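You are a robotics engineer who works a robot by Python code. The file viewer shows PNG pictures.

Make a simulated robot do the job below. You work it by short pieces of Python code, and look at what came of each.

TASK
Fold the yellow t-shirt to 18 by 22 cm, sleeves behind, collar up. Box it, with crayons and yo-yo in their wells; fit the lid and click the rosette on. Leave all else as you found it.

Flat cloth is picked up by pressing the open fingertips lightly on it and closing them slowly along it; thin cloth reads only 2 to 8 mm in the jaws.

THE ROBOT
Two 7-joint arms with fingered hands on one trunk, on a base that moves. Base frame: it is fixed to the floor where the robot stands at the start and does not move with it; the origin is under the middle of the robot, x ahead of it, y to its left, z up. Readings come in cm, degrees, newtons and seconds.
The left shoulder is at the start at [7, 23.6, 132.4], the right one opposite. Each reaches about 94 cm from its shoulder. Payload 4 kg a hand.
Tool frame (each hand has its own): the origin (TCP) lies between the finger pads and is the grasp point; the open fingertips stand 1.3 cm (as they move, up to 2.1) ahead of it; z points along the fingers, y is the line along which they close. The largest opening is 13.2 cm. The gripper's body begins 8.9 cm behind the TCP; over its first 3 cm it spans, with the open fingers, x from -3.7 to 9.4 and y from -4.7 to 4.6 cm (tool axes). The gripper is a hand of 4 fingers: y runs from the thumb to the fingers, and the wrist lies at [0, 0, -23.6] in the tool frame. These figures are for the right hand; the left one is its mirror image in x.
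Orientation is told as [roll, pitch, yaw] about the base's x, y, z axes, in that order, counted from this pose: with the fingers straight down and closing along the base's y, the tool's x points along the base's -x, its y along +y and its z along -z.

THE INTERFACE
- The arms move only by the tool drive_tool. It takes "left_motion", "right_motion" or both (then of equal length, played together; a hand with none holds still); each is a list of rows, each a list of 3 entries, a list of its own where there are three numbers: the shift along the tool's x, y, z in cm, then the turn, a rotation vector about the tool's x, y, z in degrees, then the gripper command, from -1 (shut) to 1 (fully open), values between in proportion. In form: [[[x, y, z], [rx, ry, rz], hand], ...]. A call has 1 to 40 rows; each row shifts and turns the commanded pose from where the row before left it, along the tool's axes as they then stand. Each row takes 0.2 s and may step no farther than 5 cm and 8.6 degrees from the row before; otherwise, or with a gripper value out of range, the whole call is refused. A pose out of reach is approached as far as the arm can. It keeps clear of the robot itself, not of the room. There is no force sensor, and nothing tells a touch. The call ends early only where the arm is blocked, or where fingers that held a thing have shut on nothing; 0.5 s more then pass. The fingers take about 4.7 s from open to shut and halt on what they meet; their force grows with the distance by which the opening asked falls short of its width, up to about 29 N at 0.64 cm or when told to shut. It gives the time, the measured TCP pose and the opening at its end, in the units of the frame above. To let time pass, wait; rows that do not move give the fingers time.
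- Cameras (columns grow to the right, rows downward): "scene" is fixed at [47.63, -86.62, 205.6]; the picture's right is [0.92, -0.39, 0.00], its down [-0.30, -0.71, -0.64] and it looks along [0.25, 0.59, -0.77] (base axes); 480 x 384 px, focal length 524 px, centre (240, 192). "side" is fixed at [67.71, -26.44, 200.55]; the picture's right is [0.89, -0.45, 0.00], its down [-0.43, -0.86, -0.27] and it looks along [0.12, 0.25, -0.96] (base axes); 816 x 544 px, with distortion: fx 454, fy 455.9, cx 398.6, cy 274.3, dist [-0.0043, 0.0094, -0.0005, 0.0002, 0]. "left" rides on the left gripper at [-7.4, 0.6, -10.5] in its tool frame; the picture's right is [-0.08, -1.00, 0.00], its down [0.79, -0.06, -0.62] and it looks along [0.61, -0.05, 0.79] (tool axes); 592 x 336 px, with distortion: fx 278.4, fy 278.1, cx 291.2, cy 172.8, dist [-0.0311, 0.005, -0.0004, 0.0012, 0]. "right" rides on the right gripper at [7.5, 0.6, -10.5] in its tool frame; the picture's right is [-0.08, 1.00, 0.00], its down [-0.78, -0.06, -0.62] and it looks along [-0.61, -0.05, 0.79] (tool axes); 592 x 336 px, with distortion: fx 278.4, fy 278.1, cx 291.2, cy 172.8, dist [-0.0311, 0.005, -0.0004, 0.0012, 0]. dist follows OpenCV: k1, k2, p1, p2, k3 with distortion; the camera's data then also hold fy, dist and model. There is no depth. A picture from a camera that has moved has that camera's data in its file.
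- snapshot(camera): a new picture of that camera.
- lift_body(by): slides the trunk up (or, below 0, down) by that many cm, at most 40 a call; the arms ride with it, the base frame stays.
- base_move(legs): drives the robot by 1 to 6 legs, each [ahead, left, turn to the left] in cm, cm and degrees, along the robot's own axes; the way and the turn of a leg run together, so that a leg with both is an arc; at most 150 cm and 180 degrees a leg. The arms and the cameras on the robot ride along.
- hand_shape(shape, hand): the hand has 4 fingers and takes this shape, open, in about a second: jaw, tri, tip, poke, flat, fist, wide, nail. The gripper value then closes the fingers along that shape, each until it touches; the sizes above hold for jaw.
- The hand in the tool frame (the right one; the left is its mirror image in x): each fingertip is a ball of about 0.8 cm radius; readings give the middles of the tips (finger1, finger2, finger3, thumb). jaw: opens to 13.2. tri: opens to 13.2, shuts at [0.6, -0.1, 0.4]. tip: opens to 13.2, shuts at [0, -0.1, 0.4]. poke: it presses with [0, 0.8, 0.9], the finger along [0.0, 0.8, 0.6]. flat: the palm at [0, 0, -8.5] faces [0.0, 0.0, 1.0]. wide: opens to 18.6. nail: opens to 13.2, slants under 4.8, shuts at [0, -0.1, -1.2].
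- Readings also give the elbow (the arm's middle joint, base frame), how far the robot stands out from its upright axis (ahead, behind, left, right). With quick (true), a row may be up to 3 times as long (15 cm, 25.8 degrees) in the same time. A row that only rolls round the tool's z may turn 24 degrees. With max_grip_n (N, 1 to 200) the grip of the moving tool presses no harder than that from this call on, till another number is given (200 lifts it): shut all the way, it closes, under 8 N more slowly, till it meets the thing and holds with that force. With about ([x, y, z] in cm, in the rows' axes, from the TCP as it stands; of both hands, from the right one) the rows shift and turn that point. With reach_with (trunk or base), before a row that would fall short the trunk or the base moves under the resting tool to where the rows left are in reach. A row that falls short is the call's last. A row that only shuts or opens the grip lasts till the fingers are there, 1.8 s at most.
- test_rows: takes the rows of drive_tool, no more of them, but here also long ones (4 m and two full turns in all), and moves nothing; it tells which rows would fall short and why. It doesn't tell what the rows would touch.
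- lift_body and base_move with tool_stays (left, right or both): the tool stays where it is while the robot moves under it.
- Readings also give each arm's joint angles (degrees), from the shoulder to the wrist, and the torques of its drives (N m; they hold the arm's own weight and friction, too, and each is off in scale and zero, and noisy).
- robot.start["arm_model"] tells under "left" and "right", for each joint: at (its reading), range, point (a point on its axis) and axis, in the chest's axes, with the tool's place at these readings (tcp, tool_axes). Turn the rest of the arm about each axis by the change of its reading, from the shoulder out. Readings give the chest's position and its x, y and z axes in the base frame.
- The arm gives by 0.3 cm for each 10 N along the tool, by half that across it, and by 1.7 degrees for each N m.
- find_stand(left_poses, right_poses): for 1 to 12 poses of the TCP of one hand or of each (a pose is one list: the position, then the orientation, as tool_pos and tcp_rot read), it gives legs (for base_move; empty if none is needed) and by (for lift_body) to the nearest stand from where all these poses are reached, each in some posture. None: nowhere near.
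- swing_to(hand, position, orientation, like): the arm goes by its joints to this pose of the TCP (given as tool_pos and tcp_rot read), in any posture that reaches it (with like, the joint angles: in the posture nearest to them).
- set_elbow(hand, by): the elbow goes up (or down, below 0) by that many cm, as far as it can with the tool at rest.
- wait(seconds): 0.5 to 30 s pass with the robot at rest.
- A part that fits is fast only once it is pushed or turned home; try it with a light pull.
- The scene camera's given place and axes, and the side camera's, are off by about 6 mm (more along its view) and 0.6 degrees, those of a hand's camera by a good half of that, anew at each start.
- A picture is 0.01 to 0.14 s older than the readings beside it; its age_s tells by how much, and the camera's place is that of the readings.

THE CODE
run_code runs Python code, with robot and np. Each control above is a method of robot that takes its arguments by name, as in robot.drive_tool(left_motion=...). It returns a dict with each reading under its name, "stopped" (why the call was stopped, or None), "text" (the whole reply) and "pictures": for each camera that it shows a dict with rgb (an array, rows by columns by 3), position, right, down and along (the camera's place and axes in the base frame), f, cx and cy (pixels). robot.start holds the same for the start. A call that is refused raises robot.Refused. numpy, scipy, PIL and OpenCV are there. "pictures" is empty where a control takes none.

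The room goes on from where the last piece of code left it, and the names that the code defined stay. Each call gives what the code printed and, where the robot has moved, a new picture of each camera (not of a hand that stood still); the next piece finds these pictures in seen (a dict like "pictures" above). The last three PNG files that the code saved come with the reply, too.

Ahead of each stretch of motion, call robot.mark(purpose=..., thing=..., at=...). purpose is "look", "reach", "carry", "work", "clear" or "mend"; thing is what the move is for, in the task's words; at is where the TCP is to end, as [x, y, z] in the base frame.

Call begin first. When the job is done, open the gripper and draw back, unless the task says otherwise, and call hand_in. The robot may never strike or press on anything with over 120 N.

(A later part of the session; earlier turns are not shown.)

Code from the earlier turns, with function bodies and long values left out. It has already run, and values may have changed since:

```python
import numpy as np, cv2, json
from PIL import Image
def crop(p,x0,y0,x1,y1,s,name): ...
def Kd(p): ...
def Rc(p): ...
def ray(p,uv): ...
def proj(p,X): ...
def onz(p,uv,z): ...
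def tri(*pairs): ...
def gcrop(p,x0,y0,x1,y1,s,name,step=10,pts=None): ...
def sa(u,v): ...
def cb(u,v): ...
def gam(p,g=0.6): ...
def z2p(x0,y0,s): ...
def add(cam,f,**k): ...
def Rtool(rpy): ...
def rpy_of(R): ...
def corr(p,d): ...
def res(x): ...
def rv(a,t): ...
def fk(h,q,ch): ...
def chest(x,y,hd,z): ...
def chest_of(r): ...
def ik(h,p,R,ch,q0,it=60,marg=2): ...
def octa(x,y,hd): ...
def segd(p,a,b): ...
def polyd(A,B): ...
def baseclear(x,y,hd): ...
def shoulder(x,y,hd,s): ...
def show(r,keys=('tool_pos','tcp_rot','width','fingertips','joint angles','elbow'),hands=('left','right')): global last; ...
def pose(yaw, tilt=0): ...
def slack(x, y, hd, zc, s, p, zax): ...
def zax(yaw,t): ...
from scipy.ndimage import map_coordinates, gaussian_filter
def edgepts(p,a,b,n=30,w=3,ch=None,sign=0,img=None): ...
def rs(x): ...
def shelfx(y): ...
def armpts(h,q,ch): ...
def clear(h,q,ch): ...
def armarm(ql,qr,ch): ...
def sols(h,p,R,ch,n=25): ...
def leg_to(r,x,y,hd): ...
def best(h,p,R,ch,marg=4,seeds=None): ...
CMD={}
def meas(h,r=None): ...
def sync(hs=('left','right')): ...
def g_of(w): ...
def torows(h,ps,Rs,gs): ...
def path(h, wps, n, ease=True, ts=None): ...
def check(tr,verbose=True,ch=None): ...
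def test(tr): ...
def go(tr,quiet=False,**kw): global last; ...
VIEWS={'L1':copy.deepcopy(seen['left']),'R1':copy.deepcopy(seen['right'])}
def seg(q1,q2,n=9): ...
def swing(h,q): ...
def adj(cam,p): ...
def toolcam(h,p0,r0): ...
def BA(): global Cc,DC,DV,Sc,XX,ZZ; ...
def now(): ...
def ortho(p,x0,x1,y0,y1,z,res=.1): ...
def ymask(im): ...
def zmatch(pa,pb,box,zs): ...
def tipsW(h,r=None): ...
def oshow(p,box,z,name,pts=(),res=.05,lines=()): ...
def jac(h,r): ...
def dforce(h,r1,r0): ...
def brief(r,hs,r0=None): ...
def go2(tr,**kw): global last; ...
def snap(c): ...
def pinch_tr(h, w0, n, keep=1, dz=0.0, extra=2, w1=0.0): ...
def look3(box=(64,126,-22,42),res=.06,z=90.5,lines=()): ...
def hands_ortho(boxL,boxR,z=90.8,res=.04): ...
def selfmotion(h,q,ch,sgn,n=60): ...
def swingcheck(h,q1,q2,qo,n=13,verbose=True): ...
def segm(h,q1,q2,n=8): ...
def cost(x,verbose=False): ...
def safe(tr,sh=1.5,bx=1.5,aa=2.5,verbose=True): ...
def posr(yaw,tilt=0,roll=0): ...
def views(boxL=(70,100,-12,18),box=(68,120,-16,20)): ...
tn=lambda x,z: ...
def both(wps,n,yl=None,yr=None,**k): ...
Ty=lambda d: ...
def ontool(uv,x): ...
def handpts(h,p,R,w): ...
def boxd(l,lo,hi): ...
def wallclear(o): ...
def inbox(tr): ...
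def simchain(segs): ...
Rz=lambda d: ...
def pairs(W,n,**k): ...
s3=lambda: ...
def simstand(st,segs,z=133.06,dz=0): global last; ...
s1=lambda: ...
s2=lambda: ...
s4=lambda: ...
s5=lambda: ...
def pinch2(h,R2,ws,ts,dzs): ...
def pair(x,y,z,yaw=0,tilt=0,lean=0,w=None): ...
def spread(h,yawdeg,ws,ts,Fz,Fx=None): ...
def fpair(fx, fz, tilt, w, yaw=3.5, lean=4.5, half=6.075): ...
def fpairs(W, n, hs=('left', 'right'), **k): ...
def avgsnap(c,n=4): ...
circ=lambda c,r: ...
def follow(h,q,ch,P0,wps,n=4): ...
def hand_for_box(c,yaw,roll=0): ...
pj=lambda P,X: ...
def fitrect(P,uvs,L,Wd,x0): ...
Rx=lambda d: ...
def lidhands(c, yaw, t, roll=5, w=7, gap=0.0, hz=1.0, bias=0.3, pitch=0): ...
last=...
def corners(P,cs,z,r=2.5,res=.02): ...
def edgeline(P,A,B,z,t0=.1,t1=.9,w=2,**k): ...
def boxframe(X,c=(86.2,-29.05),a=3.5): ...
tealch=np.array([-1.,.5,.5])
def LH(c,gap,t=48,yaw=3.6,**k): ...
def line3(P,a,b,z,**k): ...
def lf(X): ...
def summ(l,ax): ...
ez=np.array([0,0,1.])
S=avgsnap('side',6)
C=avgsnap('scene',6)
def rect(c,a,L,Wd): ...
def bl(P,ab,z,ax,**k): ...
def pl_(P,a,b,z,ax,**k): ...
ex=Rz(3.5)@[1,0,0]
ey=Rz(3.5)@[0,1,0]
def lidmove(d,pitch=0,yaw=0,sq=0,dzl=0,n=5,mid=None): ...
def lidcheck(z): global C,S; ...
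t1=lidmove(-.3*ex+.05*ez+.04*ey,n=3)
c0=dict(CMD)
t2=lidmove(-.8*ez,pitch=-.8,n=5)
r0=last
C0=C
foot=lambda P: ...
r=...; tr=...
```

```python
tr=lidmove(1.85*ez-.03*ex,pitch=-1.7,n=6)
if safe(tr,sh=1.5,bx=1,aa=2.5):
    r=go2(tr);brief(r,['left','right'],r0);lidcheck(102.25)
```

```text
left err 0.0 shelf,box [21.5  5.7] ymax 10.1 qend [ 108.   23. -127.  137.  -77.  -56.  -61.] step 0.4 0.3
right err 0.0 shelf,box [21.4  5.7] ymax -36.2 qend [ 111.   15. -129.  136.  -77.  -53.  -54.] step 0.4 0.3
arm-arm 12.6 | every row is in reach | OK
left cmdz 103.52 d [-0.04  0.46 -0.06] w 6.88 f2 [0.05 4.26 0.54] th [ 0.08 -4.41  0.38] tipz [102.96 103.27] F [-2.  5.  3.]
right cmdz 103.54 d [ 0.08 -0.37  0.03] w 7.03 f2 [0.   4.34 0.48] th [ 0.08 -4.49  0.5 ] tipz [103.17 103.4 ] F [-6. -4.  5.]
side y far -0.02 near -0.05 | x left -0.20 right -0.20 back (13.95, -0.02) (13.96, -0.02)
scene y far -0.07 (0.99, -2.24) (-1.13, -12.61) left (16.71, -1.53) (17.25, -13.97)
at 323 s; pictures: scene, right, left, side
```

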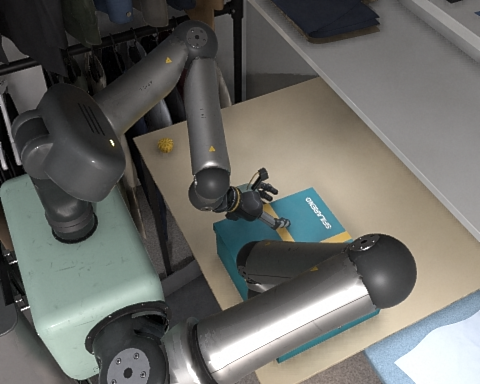

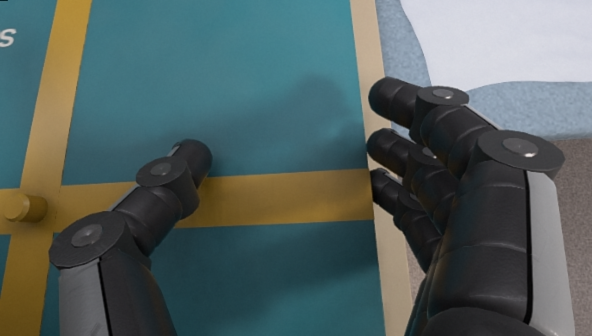

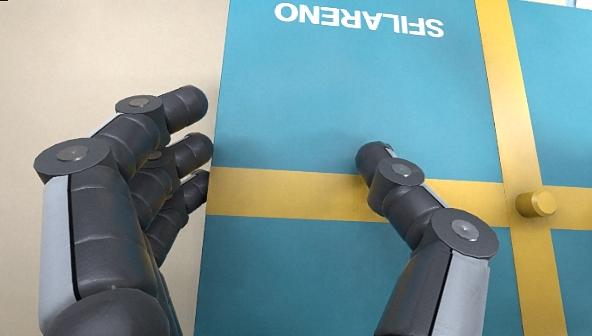

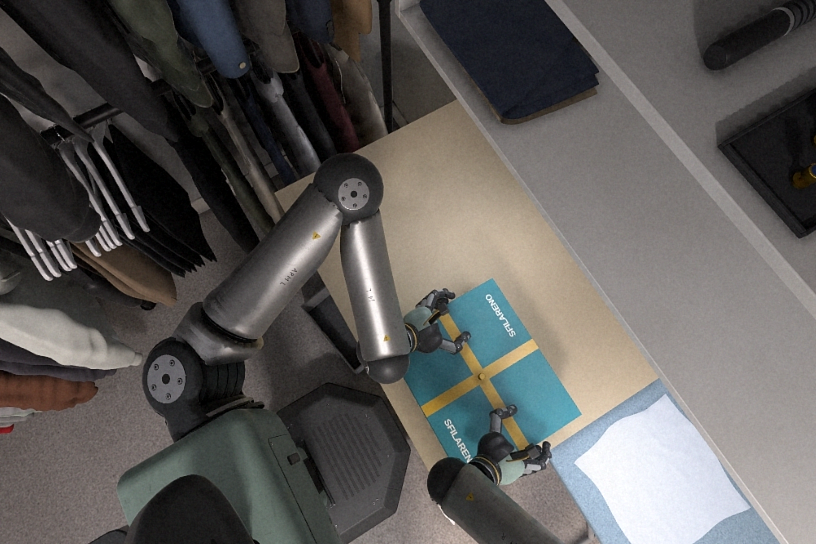

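```python
tr=lidmove(-2.55*ez+.05*ex,n=9)
r=go2(tr);brief(r,['left','right'],r0)
dz=[meas(h)[0][2]-CMD[h][0][2] for h in('left','right')]
if not r['stopped'] and max(dz)<.3:
    tr=lidmove(-1.05*ez,n=5);r=go2(tr);brief(r,['left','right'],r0)
lidcheck(99.7)
```

```text
left cmdz 100.97 d [-0.05  0.49  0.02] w 6.99 f2 [0.05 4.26 0.54] th [ 0.01 -4.39  0.39] tipz [100.47 100.87] F [-1.  3.  4.]
right cmdz 100.99 d [ 0.03 -0.34  0.13] w 7.03 f2 [0.   4.34 0.48] th [ 0.08 -4.49  0.5 ] tipz [100.72 100.95] F [-2. -2.  2.]
left cmdz 99.92 d [-0.05  0.42  0.85] w 6.92 f2 [-0.01  4.24  0.48] th [-0.05 -4.43  0.32] tipz [100.29 100.8 ] F [ 1.  5. 22.]
right cmdz 99.94 d [ 0.02 -0.27  0.92] w 6.88 f2 [0.  4.4 0.6] th [-0.08 -4.42  0.38] tipz [100.34 100.7 ] F [ 2. -1. 19.]
side y far -0.06 near -0.06 | x left -0.23 right -0.23 back (14.03, -0.04) (14.02, 0.01)
scene y far -0.07 (1.15, -0.23) (-1.29, -5.78) left (16.89, 0.14) (16.81, 3.38)
at 327 s; pictures: scene, right, left, side
```

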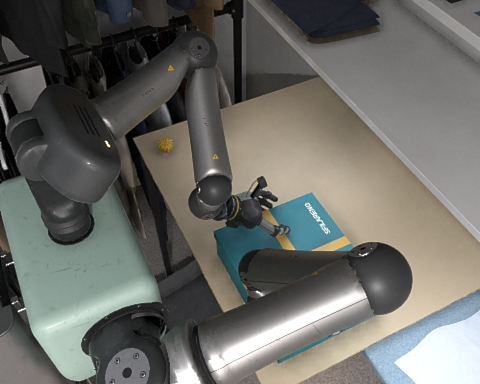

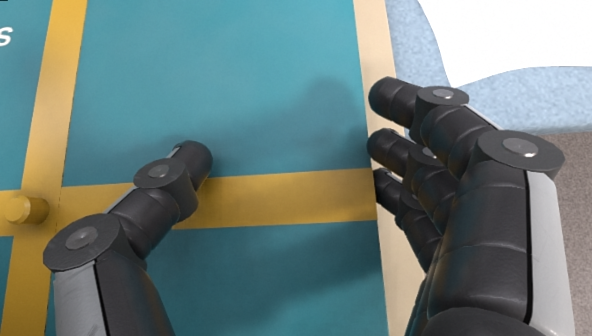

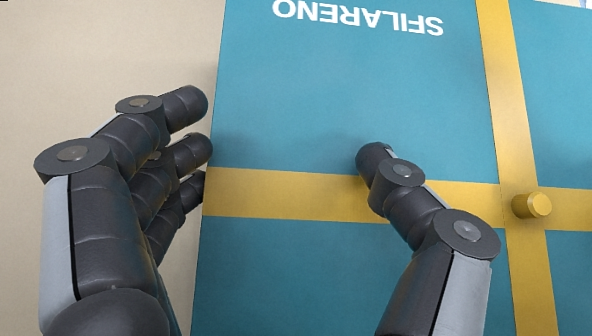

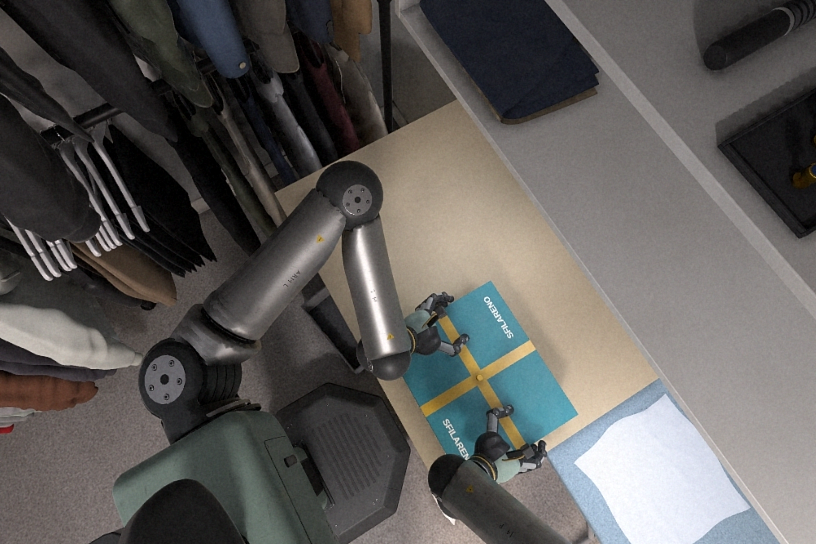

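```python
pl,Rl_=CMD['left'];pr,Rr_=CMD['right']
RRo=pose(45,0)
t0={'left':path('left',[(pl+1.3*ey+.75*ez,Rl_)],3),'right':path('right',[(pr-1.3*ey+.75*ez,Rr_)],3)};c0=dict(CMD)
for h in t0: CMD[h]=(t0[h][0][-1],t0[h][1][-1])
t1={'left':path('left',[(pl+3*ey+4.5*ez,Ty(-4)@Rl_),((83,4,106),Ty(24)@pose(20,0)),((74,23,104),Ty(4)@pose(40,0)),((70.6,29.1,100),RRo,7.5)],19),
    'right':path('right',[(pr-3*ey+4.5*ez,Ty(-3)@Rr_),((86,-52,108),Ty(-12)@Rr_),((84,-58,110),Ty(-22)@Rr_,9)],19)};CMD.update(c0)
tr={h:(np.vstack([t0[h][0],t1[h][0]]),t0[h][1]+t1[h][1],np.r_[t0[h][2],t1[h][2]]) for h in t0}
if safe(tr,sh=1.5,bx=1,aa=2.5):
    robot.mark(purpose='reach',thing='rosette',at=[70.6,29.1,92])
    r=go2(tr);brief(r,['left','right']);print(r['left_joint angles'],r['right_joint angles'],r['right_elbow'],r['left_elbow'])
```

```text
left err 1.9 shelf,box [17.8  3.7] ymax 37.5 qend [ 137.   86. -146.   91.  -82.    3. -135.] step 3.6 5.6
right err 0.5 shelf,box [18.6  3.8] ymax -36.6 qend [ 100.   71.  -89.  142.  -82.  -15. -108.] step 1.4 1.6
arm-arm 14.1 | left hand would fall short: row 17, 18, 19 (row 17: joint 3, 5 at its end (1 is at the shoulder); short by 2.1 cm and 2.0 degrees; another posture of the arm reaches the last pose; with reach_with the robot looks for a place from which the rows are in reach)
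right hand would fall short: row 14, 16 (row 14: joint 4, 5 at its end (1 is at the shoulder); short by 0.8 cm and 1.0 degrees; another posture of the arm reaches the last pose; with reach_with the robot looks for a place from which the rows are in reach)
left fingertips at the last pose, as now bent (base frame): [[69.2, 33.9, 99.5], [67.6, 32.2, 99.5], [65.9, 30.7, 99.5], [73.7, 26.1, 99.7]]
right fingertips at the last pose, as now bent (base frame): [[86.4, -62.0, 110.5], [84.4, -62.3, 109.4], [82.4, -62.3, 108.3], [83.9, -53.5, 110.1]] | NOT OK
at 327 s; pictures: scene, side
```

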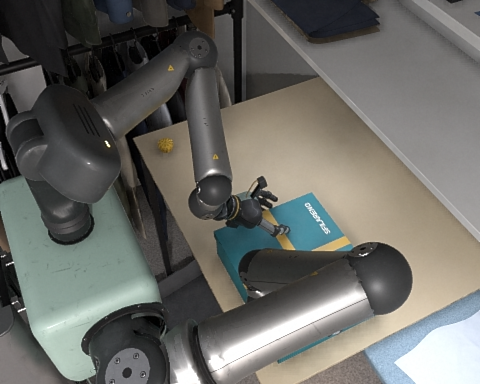

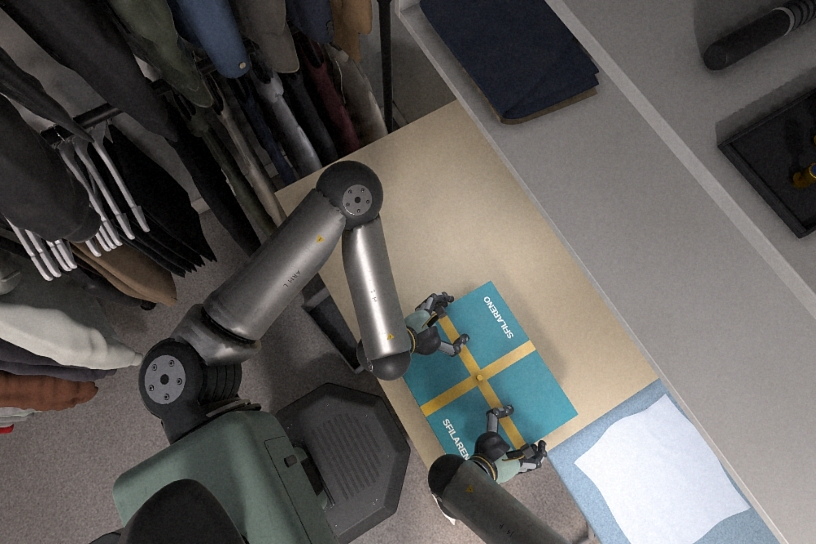

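```python
def plan(zr,Rg,last_=None):
    c0=dict(CMD)
    for h in t0: CMD[h]=(t0[h][0][-1],t0[h][1][-1])
    t1={'left':path('left',[(pl+3*ey+4.5*ez,Ty(-4)@Rl_),((84,3,104),Ty(24)@pose(24,0)),((76,20,zr+2.5),Ty(4)@pose(50,4)),((70.8,28.4,zr),Rg,7.5)]+([((70.6,29.1,92.3),pose(60,0))] if last_ else []),19),
        'right':path('right',[(pr-3*ey+4.5*ez,Ty(-3)@Rr_),((89,-51,107),Ty(-8)@Rr_),((89,-56,108),Ty(-14)@Rr_,9)],19)};CMD.update(c0)
    return {h:(np.vstack([t0[h][0],t1[h][0]]),t0[h][1]+t1[h][1],np.r_[t0[h][2],t1[h][2]]) for h in t0}
for zr in(97,):
    tr=plan(zr,pose(60,3),True);print(safe(tr,sh=1.5,bx=1,aa=2.5,ym=40))
o=follow('left',np.array([130,80,-146,91,-80,3,-120.]),chest_of(last),(np.array([70.8,28.4,97]),pose(60,3)),[((70.6,29.1,92.3),pose(60,0)),((72,26,97),pose(60,0)),((80,5,104),pose(60,0)),((86,-29,106),pose(60,0)),((86,-29,102),pose(60,0))])
for a in o: print(a)
```

```text
left err 0.0 shelf,box [18.4  3.7] ymax 38.4 qend [ 125.   87. -146.   91.  -70.    2. -120.] step 3.8 7.1
right err 0.0 shelf,box [16.4  3.8] ymax -36.6 qend [ 132.   57. -139.  138.  -53.  -27. -109.] step 1.1 1.0
arm-arm 14.1 | every row is in reach | OK
True
(array([ 125.,   87., -146.,   91.,  -70.,    2., -120.]), np.float64(0.0), array([26.2, 37.5, 38.4]), array([ 44.,  26., 133.]))
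(array([ 130.,   87., -142.,   97.,  -79.,    1., -114.]), np.float64(0.0), array([24.5, 35.6, 37.6]), array([ 44.,  26., 134.]))
(array([ 125.,   59., -133.,  115.,  -73.,   11.,  -73.]), np.float64(0.0), array([17.9, 19.5, 30.7]), array([ 57.,  20., 143.]))
(array([ 114.,   10., -114.,   98.,  -67.,   20.,  -36.]), np.float64(0.0), array([13.9, 12.9, 21.6]), array([ 74.,  -4., 146.]))
(array([ 110.,    9., -116.,   98.,  -65.,   17.,  -36.]), np.float64(0.0), array([13.9,  9.9,  1.1]), array([ 75.,  -5., 144.]))
at 327 s; pictures: scene, side
```

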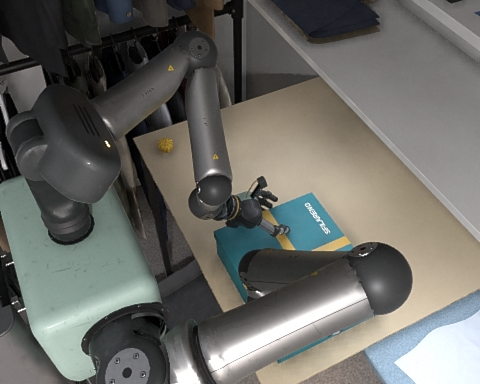

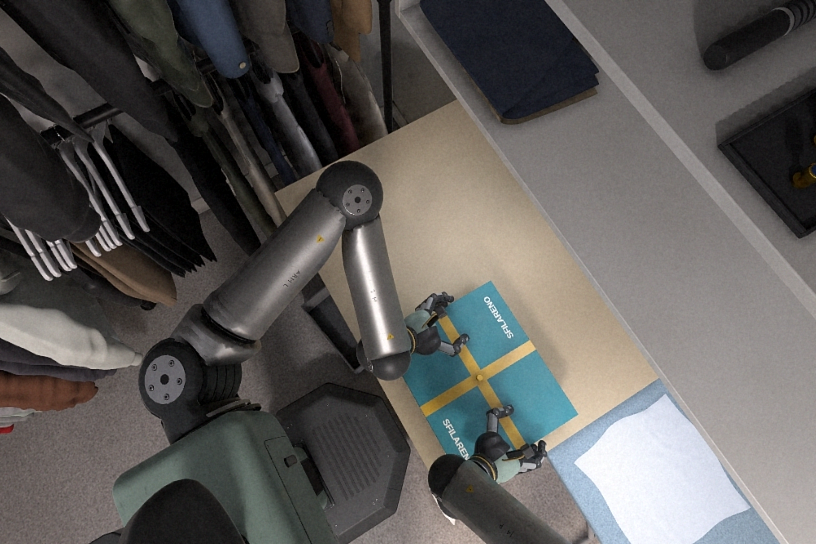

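```python
tr=plan(97,pose(60,3))
c0=dict(CMD);CMD['right']=(t0['right'][0][-1],t0['right'][1][-1]);t1=path('right',[(pr-3*ey+4.5*ez,Ty(-3)@Rr_),((90,-50,107),Ty(-7)@Rr_),((91.5,-53,108),Ty(-11)@Rr_,9)],19);CMD.update(c0)
tr['right']=(np.vstack([t0['right'][0],t1[0]]),t0['right'][1]+t1[1],np.r_[t0['right'][2],t1[2]])
if safe(tr,sh=1.5,bx=1,aa=2.5,ym=40):
    robot.mark(purpose='reach',thing='rosette',at=[70.6,29.1,92])
    r=go2(tr);brief(r,['left','right']);print(r['left_joint angles'],r['right_joint angles'],r['right_elbow'],r['left_elbow'])
```

```text
left err 0.0 shelf,box [18.3  3.7] ymax 37.2 qend [ 133.   91. -141.   97.  -81.   -5. -118.] step 3.5 6.7
right err 0.0 shelf,box [14.7  3.8] ymax -36.6 qend [ 128.   49. -137.  134.  -51.  -31. -104.] step 0.9 0.8
arm-arm 14.1 | every row is in reach | OK
left cmdz 97.00 d [-0.02  0.11 -0.02] w 7.4 f2 [0.01 4.53 0.48] th [-0.04 -4.67  0.46] tipz [96.49 96.53] F 
right cmdz 108.00 d [-0.02  0.24  0.15] w 8.92 f2 [-0.03  5.31  0.57] th [-0.04 -5.35  0.38] tipz [107.46 108.05] F 
[117.8, 93.1, -124.3, 98.2, -82.1, -4.9, -118.6] [117.9, 55.0, -121.2, 136.0, -62.2, -32.2, -104.2] [67.51, -81.92, 141.9] [41.7, 25.49, 131.79]
at 333 s; pictures: scene, right, left, side
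```

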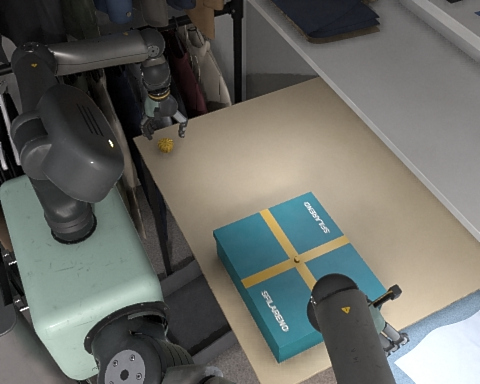

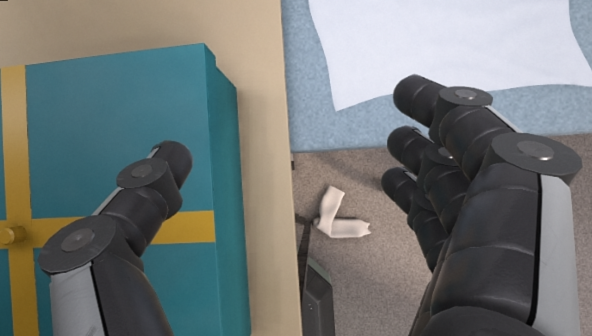

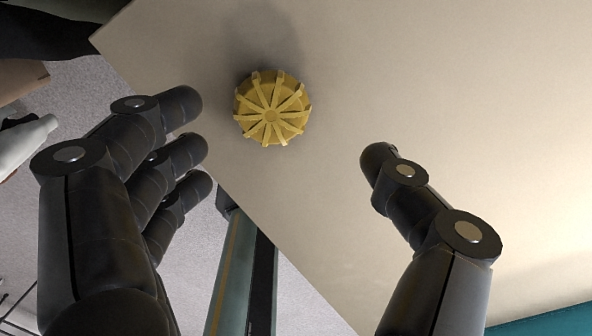

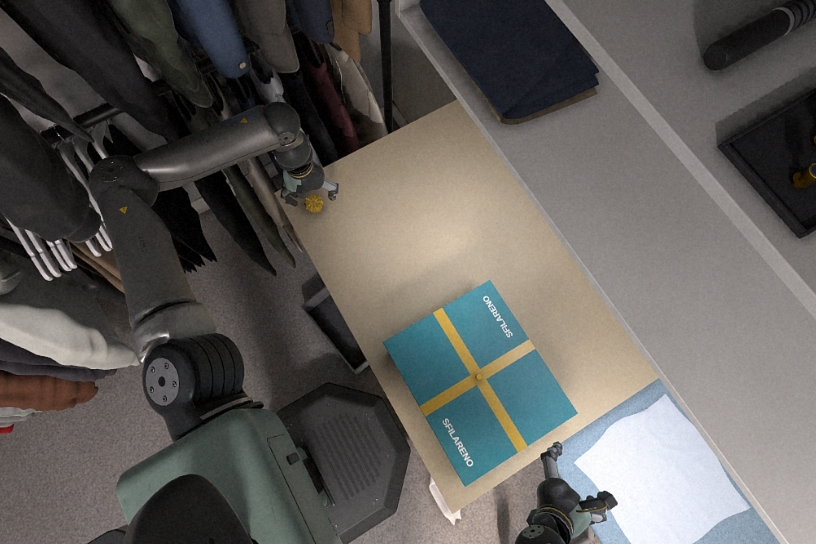

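```python
PL=avgsnap('left');VIEWS['Lro']=PL;S=avgsnap('side',6);C=avgsnap('scene',6)
gcrop(PL,222,58,322,158,9,'a.png')
out=[]
for P in [VIEWS[k] for k in VIEWS if k[0] in 'LR' and k!='Lro']+[C,S]:
    X=np.array([70.5,29.1,91.2])
    if np.dot(X-P['position'],P['along'])<=0: continue
    u=pj(P,X);dist=np.linalg.norm(X-P['position']);H,Wd=P['rgb'].shape[:2];rr=int(P['f']*4/dist)+2
    if 0<u[0]<Wd and 0<u[1]<H and dist<200:
        im=cv2.copyMakeBorder(P['rgb'],60,60,60,60,0);c=im[int(u[1])+60-rr:int(u[1])+60+rr,int(u[0])+60-rr:int(u[0])+60+rr]
        el=np.degrees(np.arcsin((P['position'][2]-91.2)/dist));c=cv2.resize(c,(330,330),interpolation=cv2.INTER_CUBIC);cv2.putText(c,'%d cm el %d'%(dist,el),(5,20),0,.6,(255,255,255),1);out.append(c)
print(len(out));out=out[-10:]
while len(out)%5: out.append(np.zeros((330,330,3),np.uint8))
Image.fromarray(np.vstack([np.hstack(out[i:i+5]) for i in range(0,len(out),5)])).save('b.png')
gcrop(VIEWS['Llid'],492,180,552,240,14,'c.png')
```

```text
10
at 333 s; pictures: a.png, b.png, c.png
```

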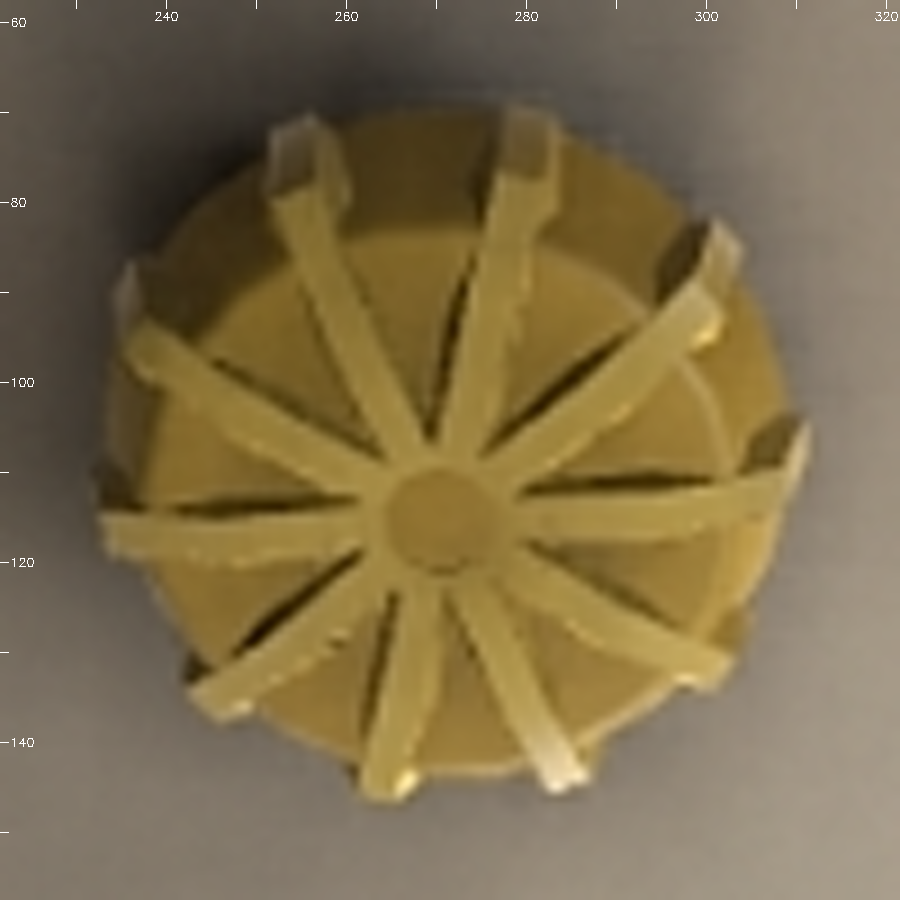

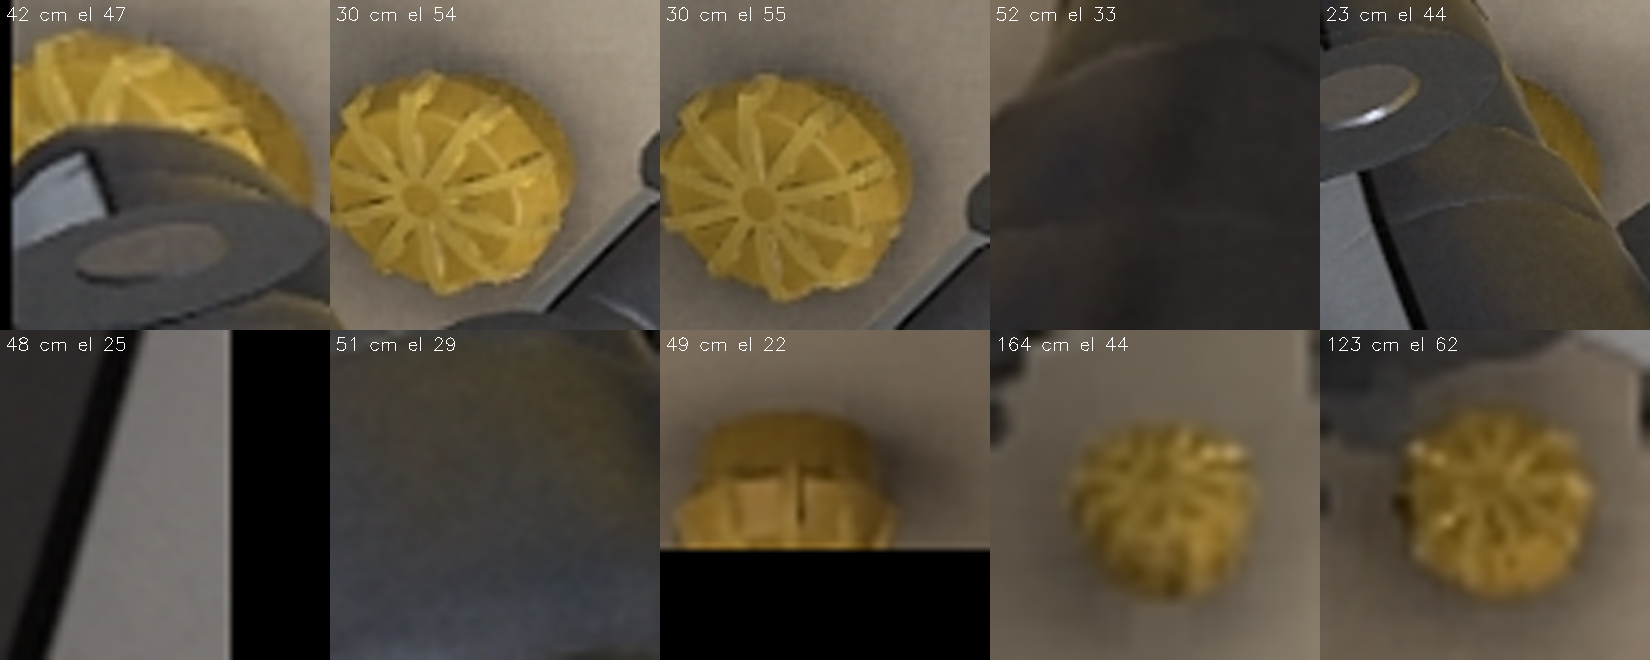

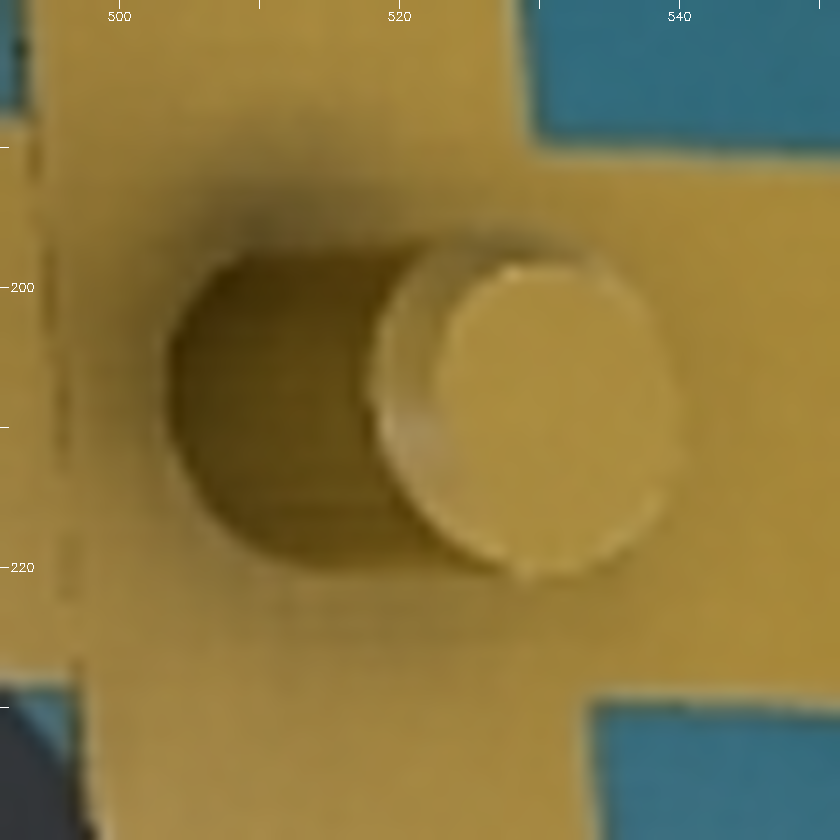

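```python
X=np.array([70.5,29.1,91.2]);prs=[(PL,(270.7,115.6))]
for k,P in VIEWS.items():
    if k[0] in 'LR' and k!='Lro' and np.dot(X-P['position'],P['along'])>0:
        u=pj(P,X);dist=np.linalg.norm(X-P['position']);H,Wd=P['rgb'].shape[:2];rr=int(P['f']*4/dist)+2
        if 0<u[0]<Wd and 0<u[1]<H:
            print(k,u.round(0),round(dist),rr)
            if abs(dist-30)<1.5:
                q=(92,201) if len(prs)==1 else (99,203)
                prs.append((adj('left',P),(int(u[0])-rr+(q[0]+.5)*2*rr/330-.5,int(u[1])-rr+(q[1]+.5)*2*rr/330-.5)))
print(tri(*prs))
ims=[oshow(PL,(66.5,74.5,25,33),z,None,[],.016) for z in(90.45,92.0,93.0,93.5)]
Image.fromarray(np.hstack(ims)).save('a.png');print(PL['position'])
```

```text
L1 [ 26. 100.] 42 28
L3 [126. 158.] 31 38
L4 [126. 148.] 30 38
R2 [535. 191.] 53 23
L5 [ 61. 188.] 24 48
R3 [582. 238.] 48 25
L10 [102. 265.] 52 23
Ry [285. 329.] 49 24
(array([70.3 , 29.39, 93.16]), [0.05, 0.11, 0.09])
[ 74.05  34.81 108.1 ]
at 333 s; pictures: a.png
```

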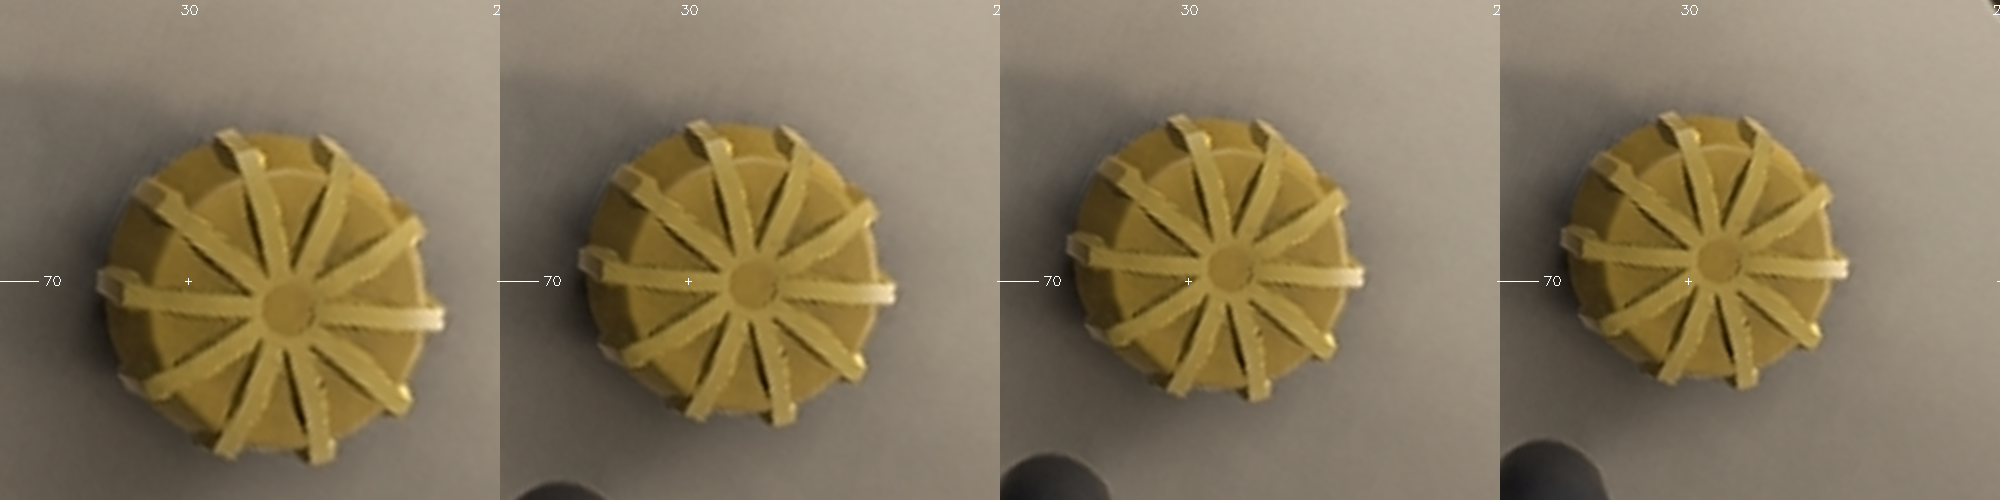

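```python
RRo=pose(60,0)
t1=path('left',[((70.3,29.2,94.8),RRo,6.7),((70.25,29.35,92.65),RRo,6.0)],7)
gs=[g_of(w) for w in(5.4,4.8,4.2)]+[-1]
tr={'left':(np.vstack([t1[0]]+[t1[0][-1:]]*4),list(t1[1])+[RRo]*4,np.r_[t1[2],gs])}
if safe(tr,sh=1.5,bx=1,aa=2.5,ym=40):
    r=go2(tr,max_grip_n=15);brief(r,['left']);print(r['left_fingertips'],r['left_joint angles'])
    PL=avgsnap('left');VIEWS['Lro2']=PL;GRo=meas('left');gcrop(PL,215,70,375,230,6,'a.png')
```

```text
left err 0.0 shelf,box [26.1 37.7] ymax 38.6 qend [ 113.   89. -130.   92.  -73.   -0. -121.] step 0.8 1.1
arm-arm 61.3 | every row is in reach | OK
left cmdz 92.65 d [0.03 0.09 0.07] w 3.4 f2 [-0.02  3.13  0.51] th [ 0.03 -2.26  0.22] tipz [92.22 92.49] F 
[[-2.26, 1.89, 0.37], [-0.02, 3.13, 0.51], [2.36, 2.32, 0.4], [0.03, -2.26, 0.22]] [111.9, 90.1, -127.9, 92.2, -74.0, -0.9, -121.7]
at 337 s; pictures: scene, left, side, a.png
```

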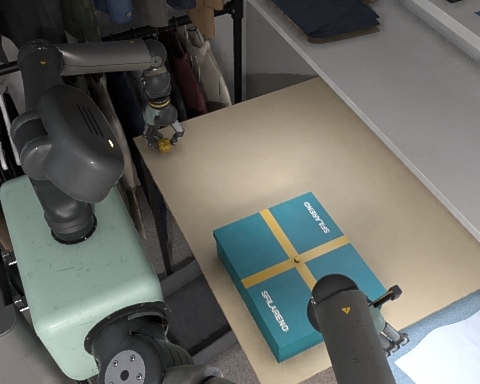

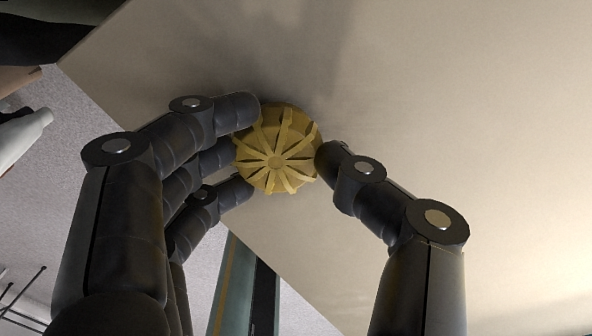

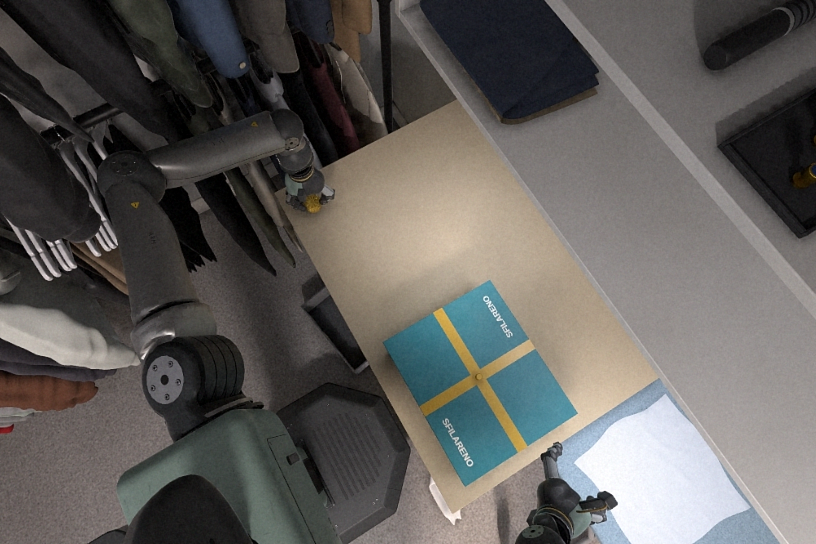

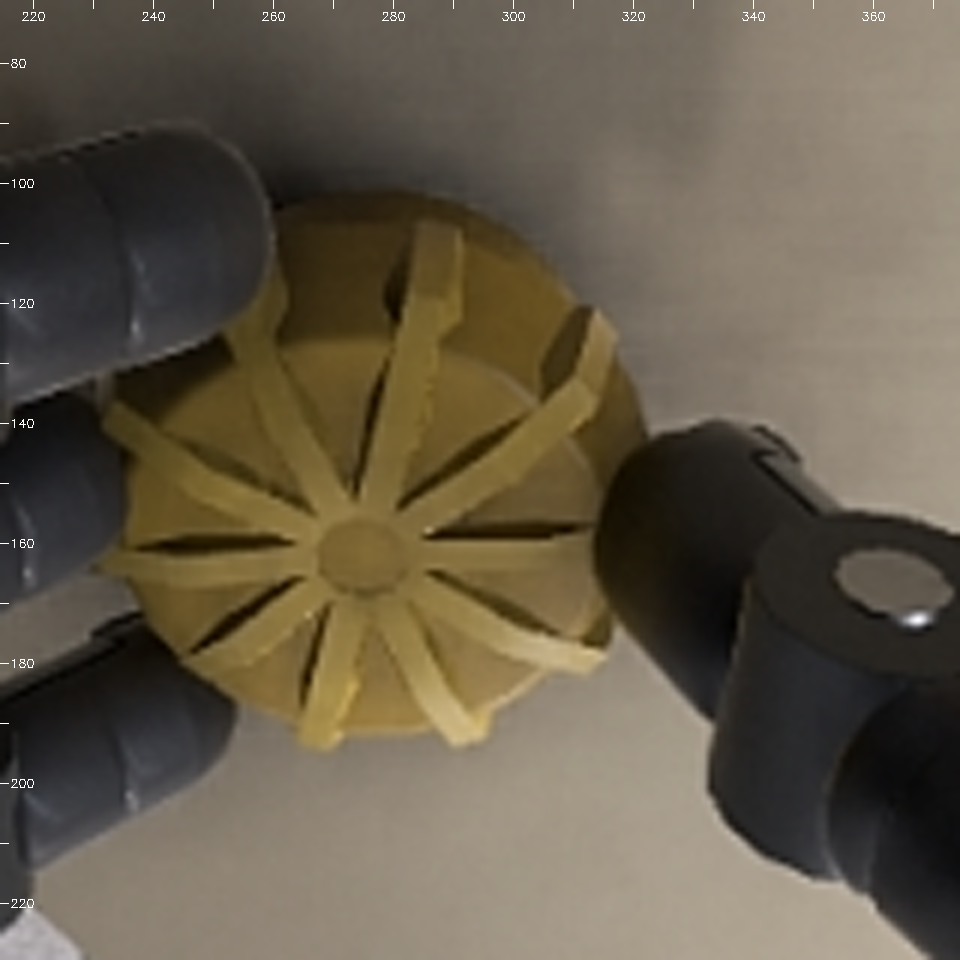

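```python
def radial(P,c,r0,r1,angs,ch=None):
    im=P['rgb'].astype(float);out=[]
    s=np.arange(r0,r1,.1)
    for a in np.radians(angs):
        d=np.array([np.cos(a),-np.sin(a)]);q=np.array(c)+s[:,None]*d
        prof=np.stack([map_coordinates(im[:,:,j],[q[:,1],q[:,0]],order=1) for j in range(3)],1);g=np.gradient(gaussian_filter(prof,(5,0)),axis=0)
        g=np.linalg.norm(g,axis=1) if ch is None else np.abs(g@ch);out.append(q[np.argmax(g)])
    return np.array(out)
def fitcirc(X):
    A=np.c_[2*X,np.ones(len(X))];s=np.linalg.lstsq(A,(X**2).sum(1),rcond=None)[0];r=np.sqrt(s[2]+s[0]**2+s[1]**2);return s[:2].round(2),round(r,2),round(np.abs(np.linalg.norm(X-s[:2],axis=1)-r).max(),2)
p,R=GRo;tl_=lambda X:(R.T@(np.array(X)-p)).round(2)
foot_px=[(260.5,103.5),(267,101.6),(275,101),(283,101.8),(292,104.5),(300,108.7),(307,114.5),(312,120.5)]
top_px=[(262,126.6),(275,125.5),(292,129),(303,136),(311,148),(303,184),(283,191.7),(258,188.5),(242,175),(237,153),(246,135.5)]
for z in(90.35,90.45,90.55):
    c,rr,e=fitcirc(np.array([onz(PL,u,z)[:2] for u in foot_px]));print('foot',z,c,rr,e,tl_([*c,z]))
for z in(92.7,92.85,93.0):
    c,rr,e=fitcirc(np.array([onz(PL,u,z)[:2] for u in top_px]));print('cone top',z,c,rr,e,tl_([*c,z]))
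for z in(93.0,93.15,93.3): print('button',z,tl_(onz(PL,(275,162.3),z)))
P1=VIEWS['Lro'];top1=[(258,83.8),(270,82.8),(286,87.5),(296,96),(302,108),(301,124),(276,143.3),(255,140),(241,127),(239,104),(248,90.5)]
for z in(92.7,92.85,93.0): print('view1 cone top',z,fitcirc(np.array([onz(P1,u,z)[:2] for u in top1])))
print([onz(P1,(270.7,115.6),z).round(2) for z in(93,93.15,93.3)]);print(p)
```

```text
foot 90.35 [69.64 29.34] 2.24 0.01 [0.41 0.5  2.37]
foot 90.45 [69.67 29.39] 2.22 0.01 [0.35 0.49 2.27]
foot 90.55 [69.7  29.44] 2.2 0.01 [0.29 0.49 2.17]
cone top 92.7 [69.8  29.47] 1.92 0.08 [0.21 0.43 0.02]
cone top 92.85 [69.86 29.56] 1.89 0.08 [ 0.11  0.42 -0.13]
cone top 93.0 [69.92 29.66] 1.87 0.08 [-0.01  0.42 -0.28]
button 93.0 [ 0.02  0.45 -0.28]
button 93.15 [-0.09  0.45 -0.43]
button 93.3 [-0.2   0.45 -0.58]
view1 cone top 92.7 (array([70.1 , 29.23]), np.float64(1.93), np.float64(0.04))
view1 cone top 92.85 (array([70.14, 29.29]), np.float64(1.91), np.float64(0.04))
view1 cone top 93.0 (array([70.18, 29.34]), np.float64(1.89), np.float64(0.04))
[array([70.21, 29.31, 93.  ]), array([70.24, 29.36, 93.15]), array([70.28, 29.42, 93.3 ])]
[70.28 29.44 92.72]
at 337 s; pictures: none, as the robot has not moved
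```

```python
ims=[]
for k in('L3','L4','L1','L5'):
    P=adj('left',VIEWS[k]);ims.append(oshow(P,(66,75,24.5,33.5),90.45,None,[(70.3,29.39)],.02,[circ((70.3,29.39),2.0),circ((70.3,29.39),2.25)]));print(k,P['position'])
Image.fromarray(np.hstack(ims)).save('a.png')
P=VIEWS['Ry'];u=pj(P,X);gcrop(P,int(u[0])-25,int(u[1])-22,int(u[0])+25,336,16,'b.png');Pr=adj('right',P)
print([ (z,pj(Pr,(70.3,29.39-2.2,z)).round(1)) for z in(90.45,91.45,92.45)],[pj(Pr,(70.3+d,29.39,91)).round(1) for d in(-2,2)])
```

```text
L3 [ 84.28  17.38 116.49]
L4 [ 83.23  17.23 116.46]
L1 [ 75.73   0.95 122.8 ]
L5 [ 83.2   17.26 108.02]
[(90.45, array([284.1, 319.6])), (91.45, array([284. , 326.5])), (92.45, array([283.9, 333.6]))] [array([297.4, 329.5]), array([271.5, 329.8])]
at 337 s; pictures: a.png, b.png
```

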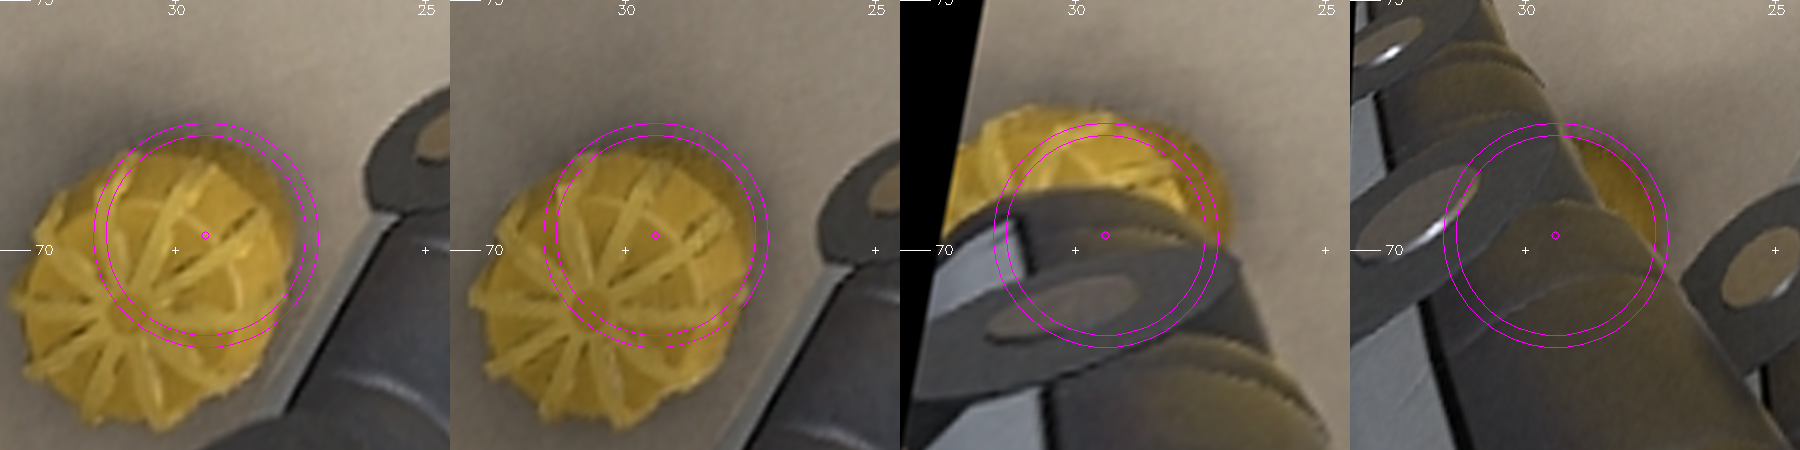

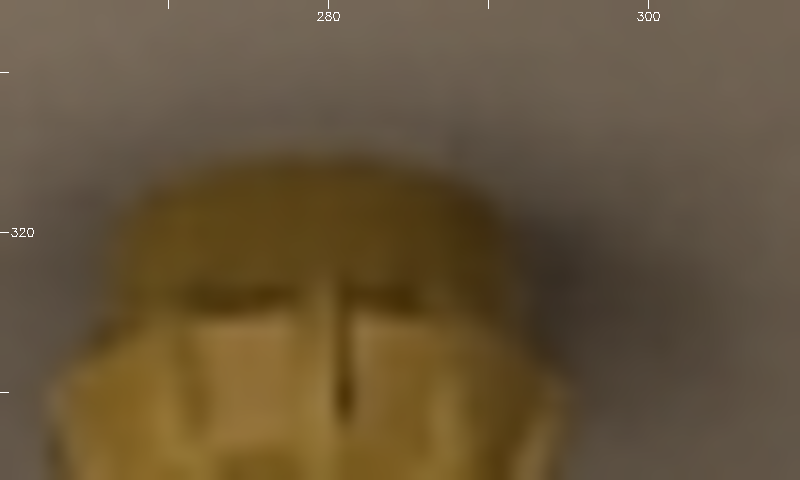

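```python
AX=np.array([.13,.45,2.27])
tr={'left':path('left',[((70.8,28.3,95.3),RRo),((74.5,19,100.5),RRo),((80,0,105.5),RRo),((82.3,-21.5,106),RRo)],20)}
if safe(tr,sh=1.5,bx=1,aa=2.5,ym=40):
    robot.mark(purpose='carry',thing='rosette',at=[86.3,-28.8,102.5])
    r=go2(tr);brief(r,['left']);print(r['left_fingertips'],r['left_joint angles'])
    PL=avgsnap('left');VIEWS['Lst1']=PL;oshow(PL,(78,96,-38,-18),100.2,'a.png',[(86,-29.1)],.02)
```

```text
left err 0.0 shelf,box [17.  13.8] ymax 38.1 qend [ 114.   24. -112.  113.  -70.   16.  -36.] step 3.6 0.0
arm-arm 22.7 | every row is in reach | OK
left cmdz 106.00 d [-0.03  0.05 -0.02] w 3.15 f2 [-0.01  3.01  0.64] th [ 0.04 -2.38  0.28] tipz [105.33 105.7 ] F 
[[-2.42, 1.75, 0.22], [-0.01, 3.01, 0.64], [2.31, 2.27, 0.5], [0.04, -2.38, 0.28]] [114.2, 24.6, -111.6, 115.0, -70.6, 15.0, -34.9]
at 342 s; pictures: scene, left, side, a.png
```

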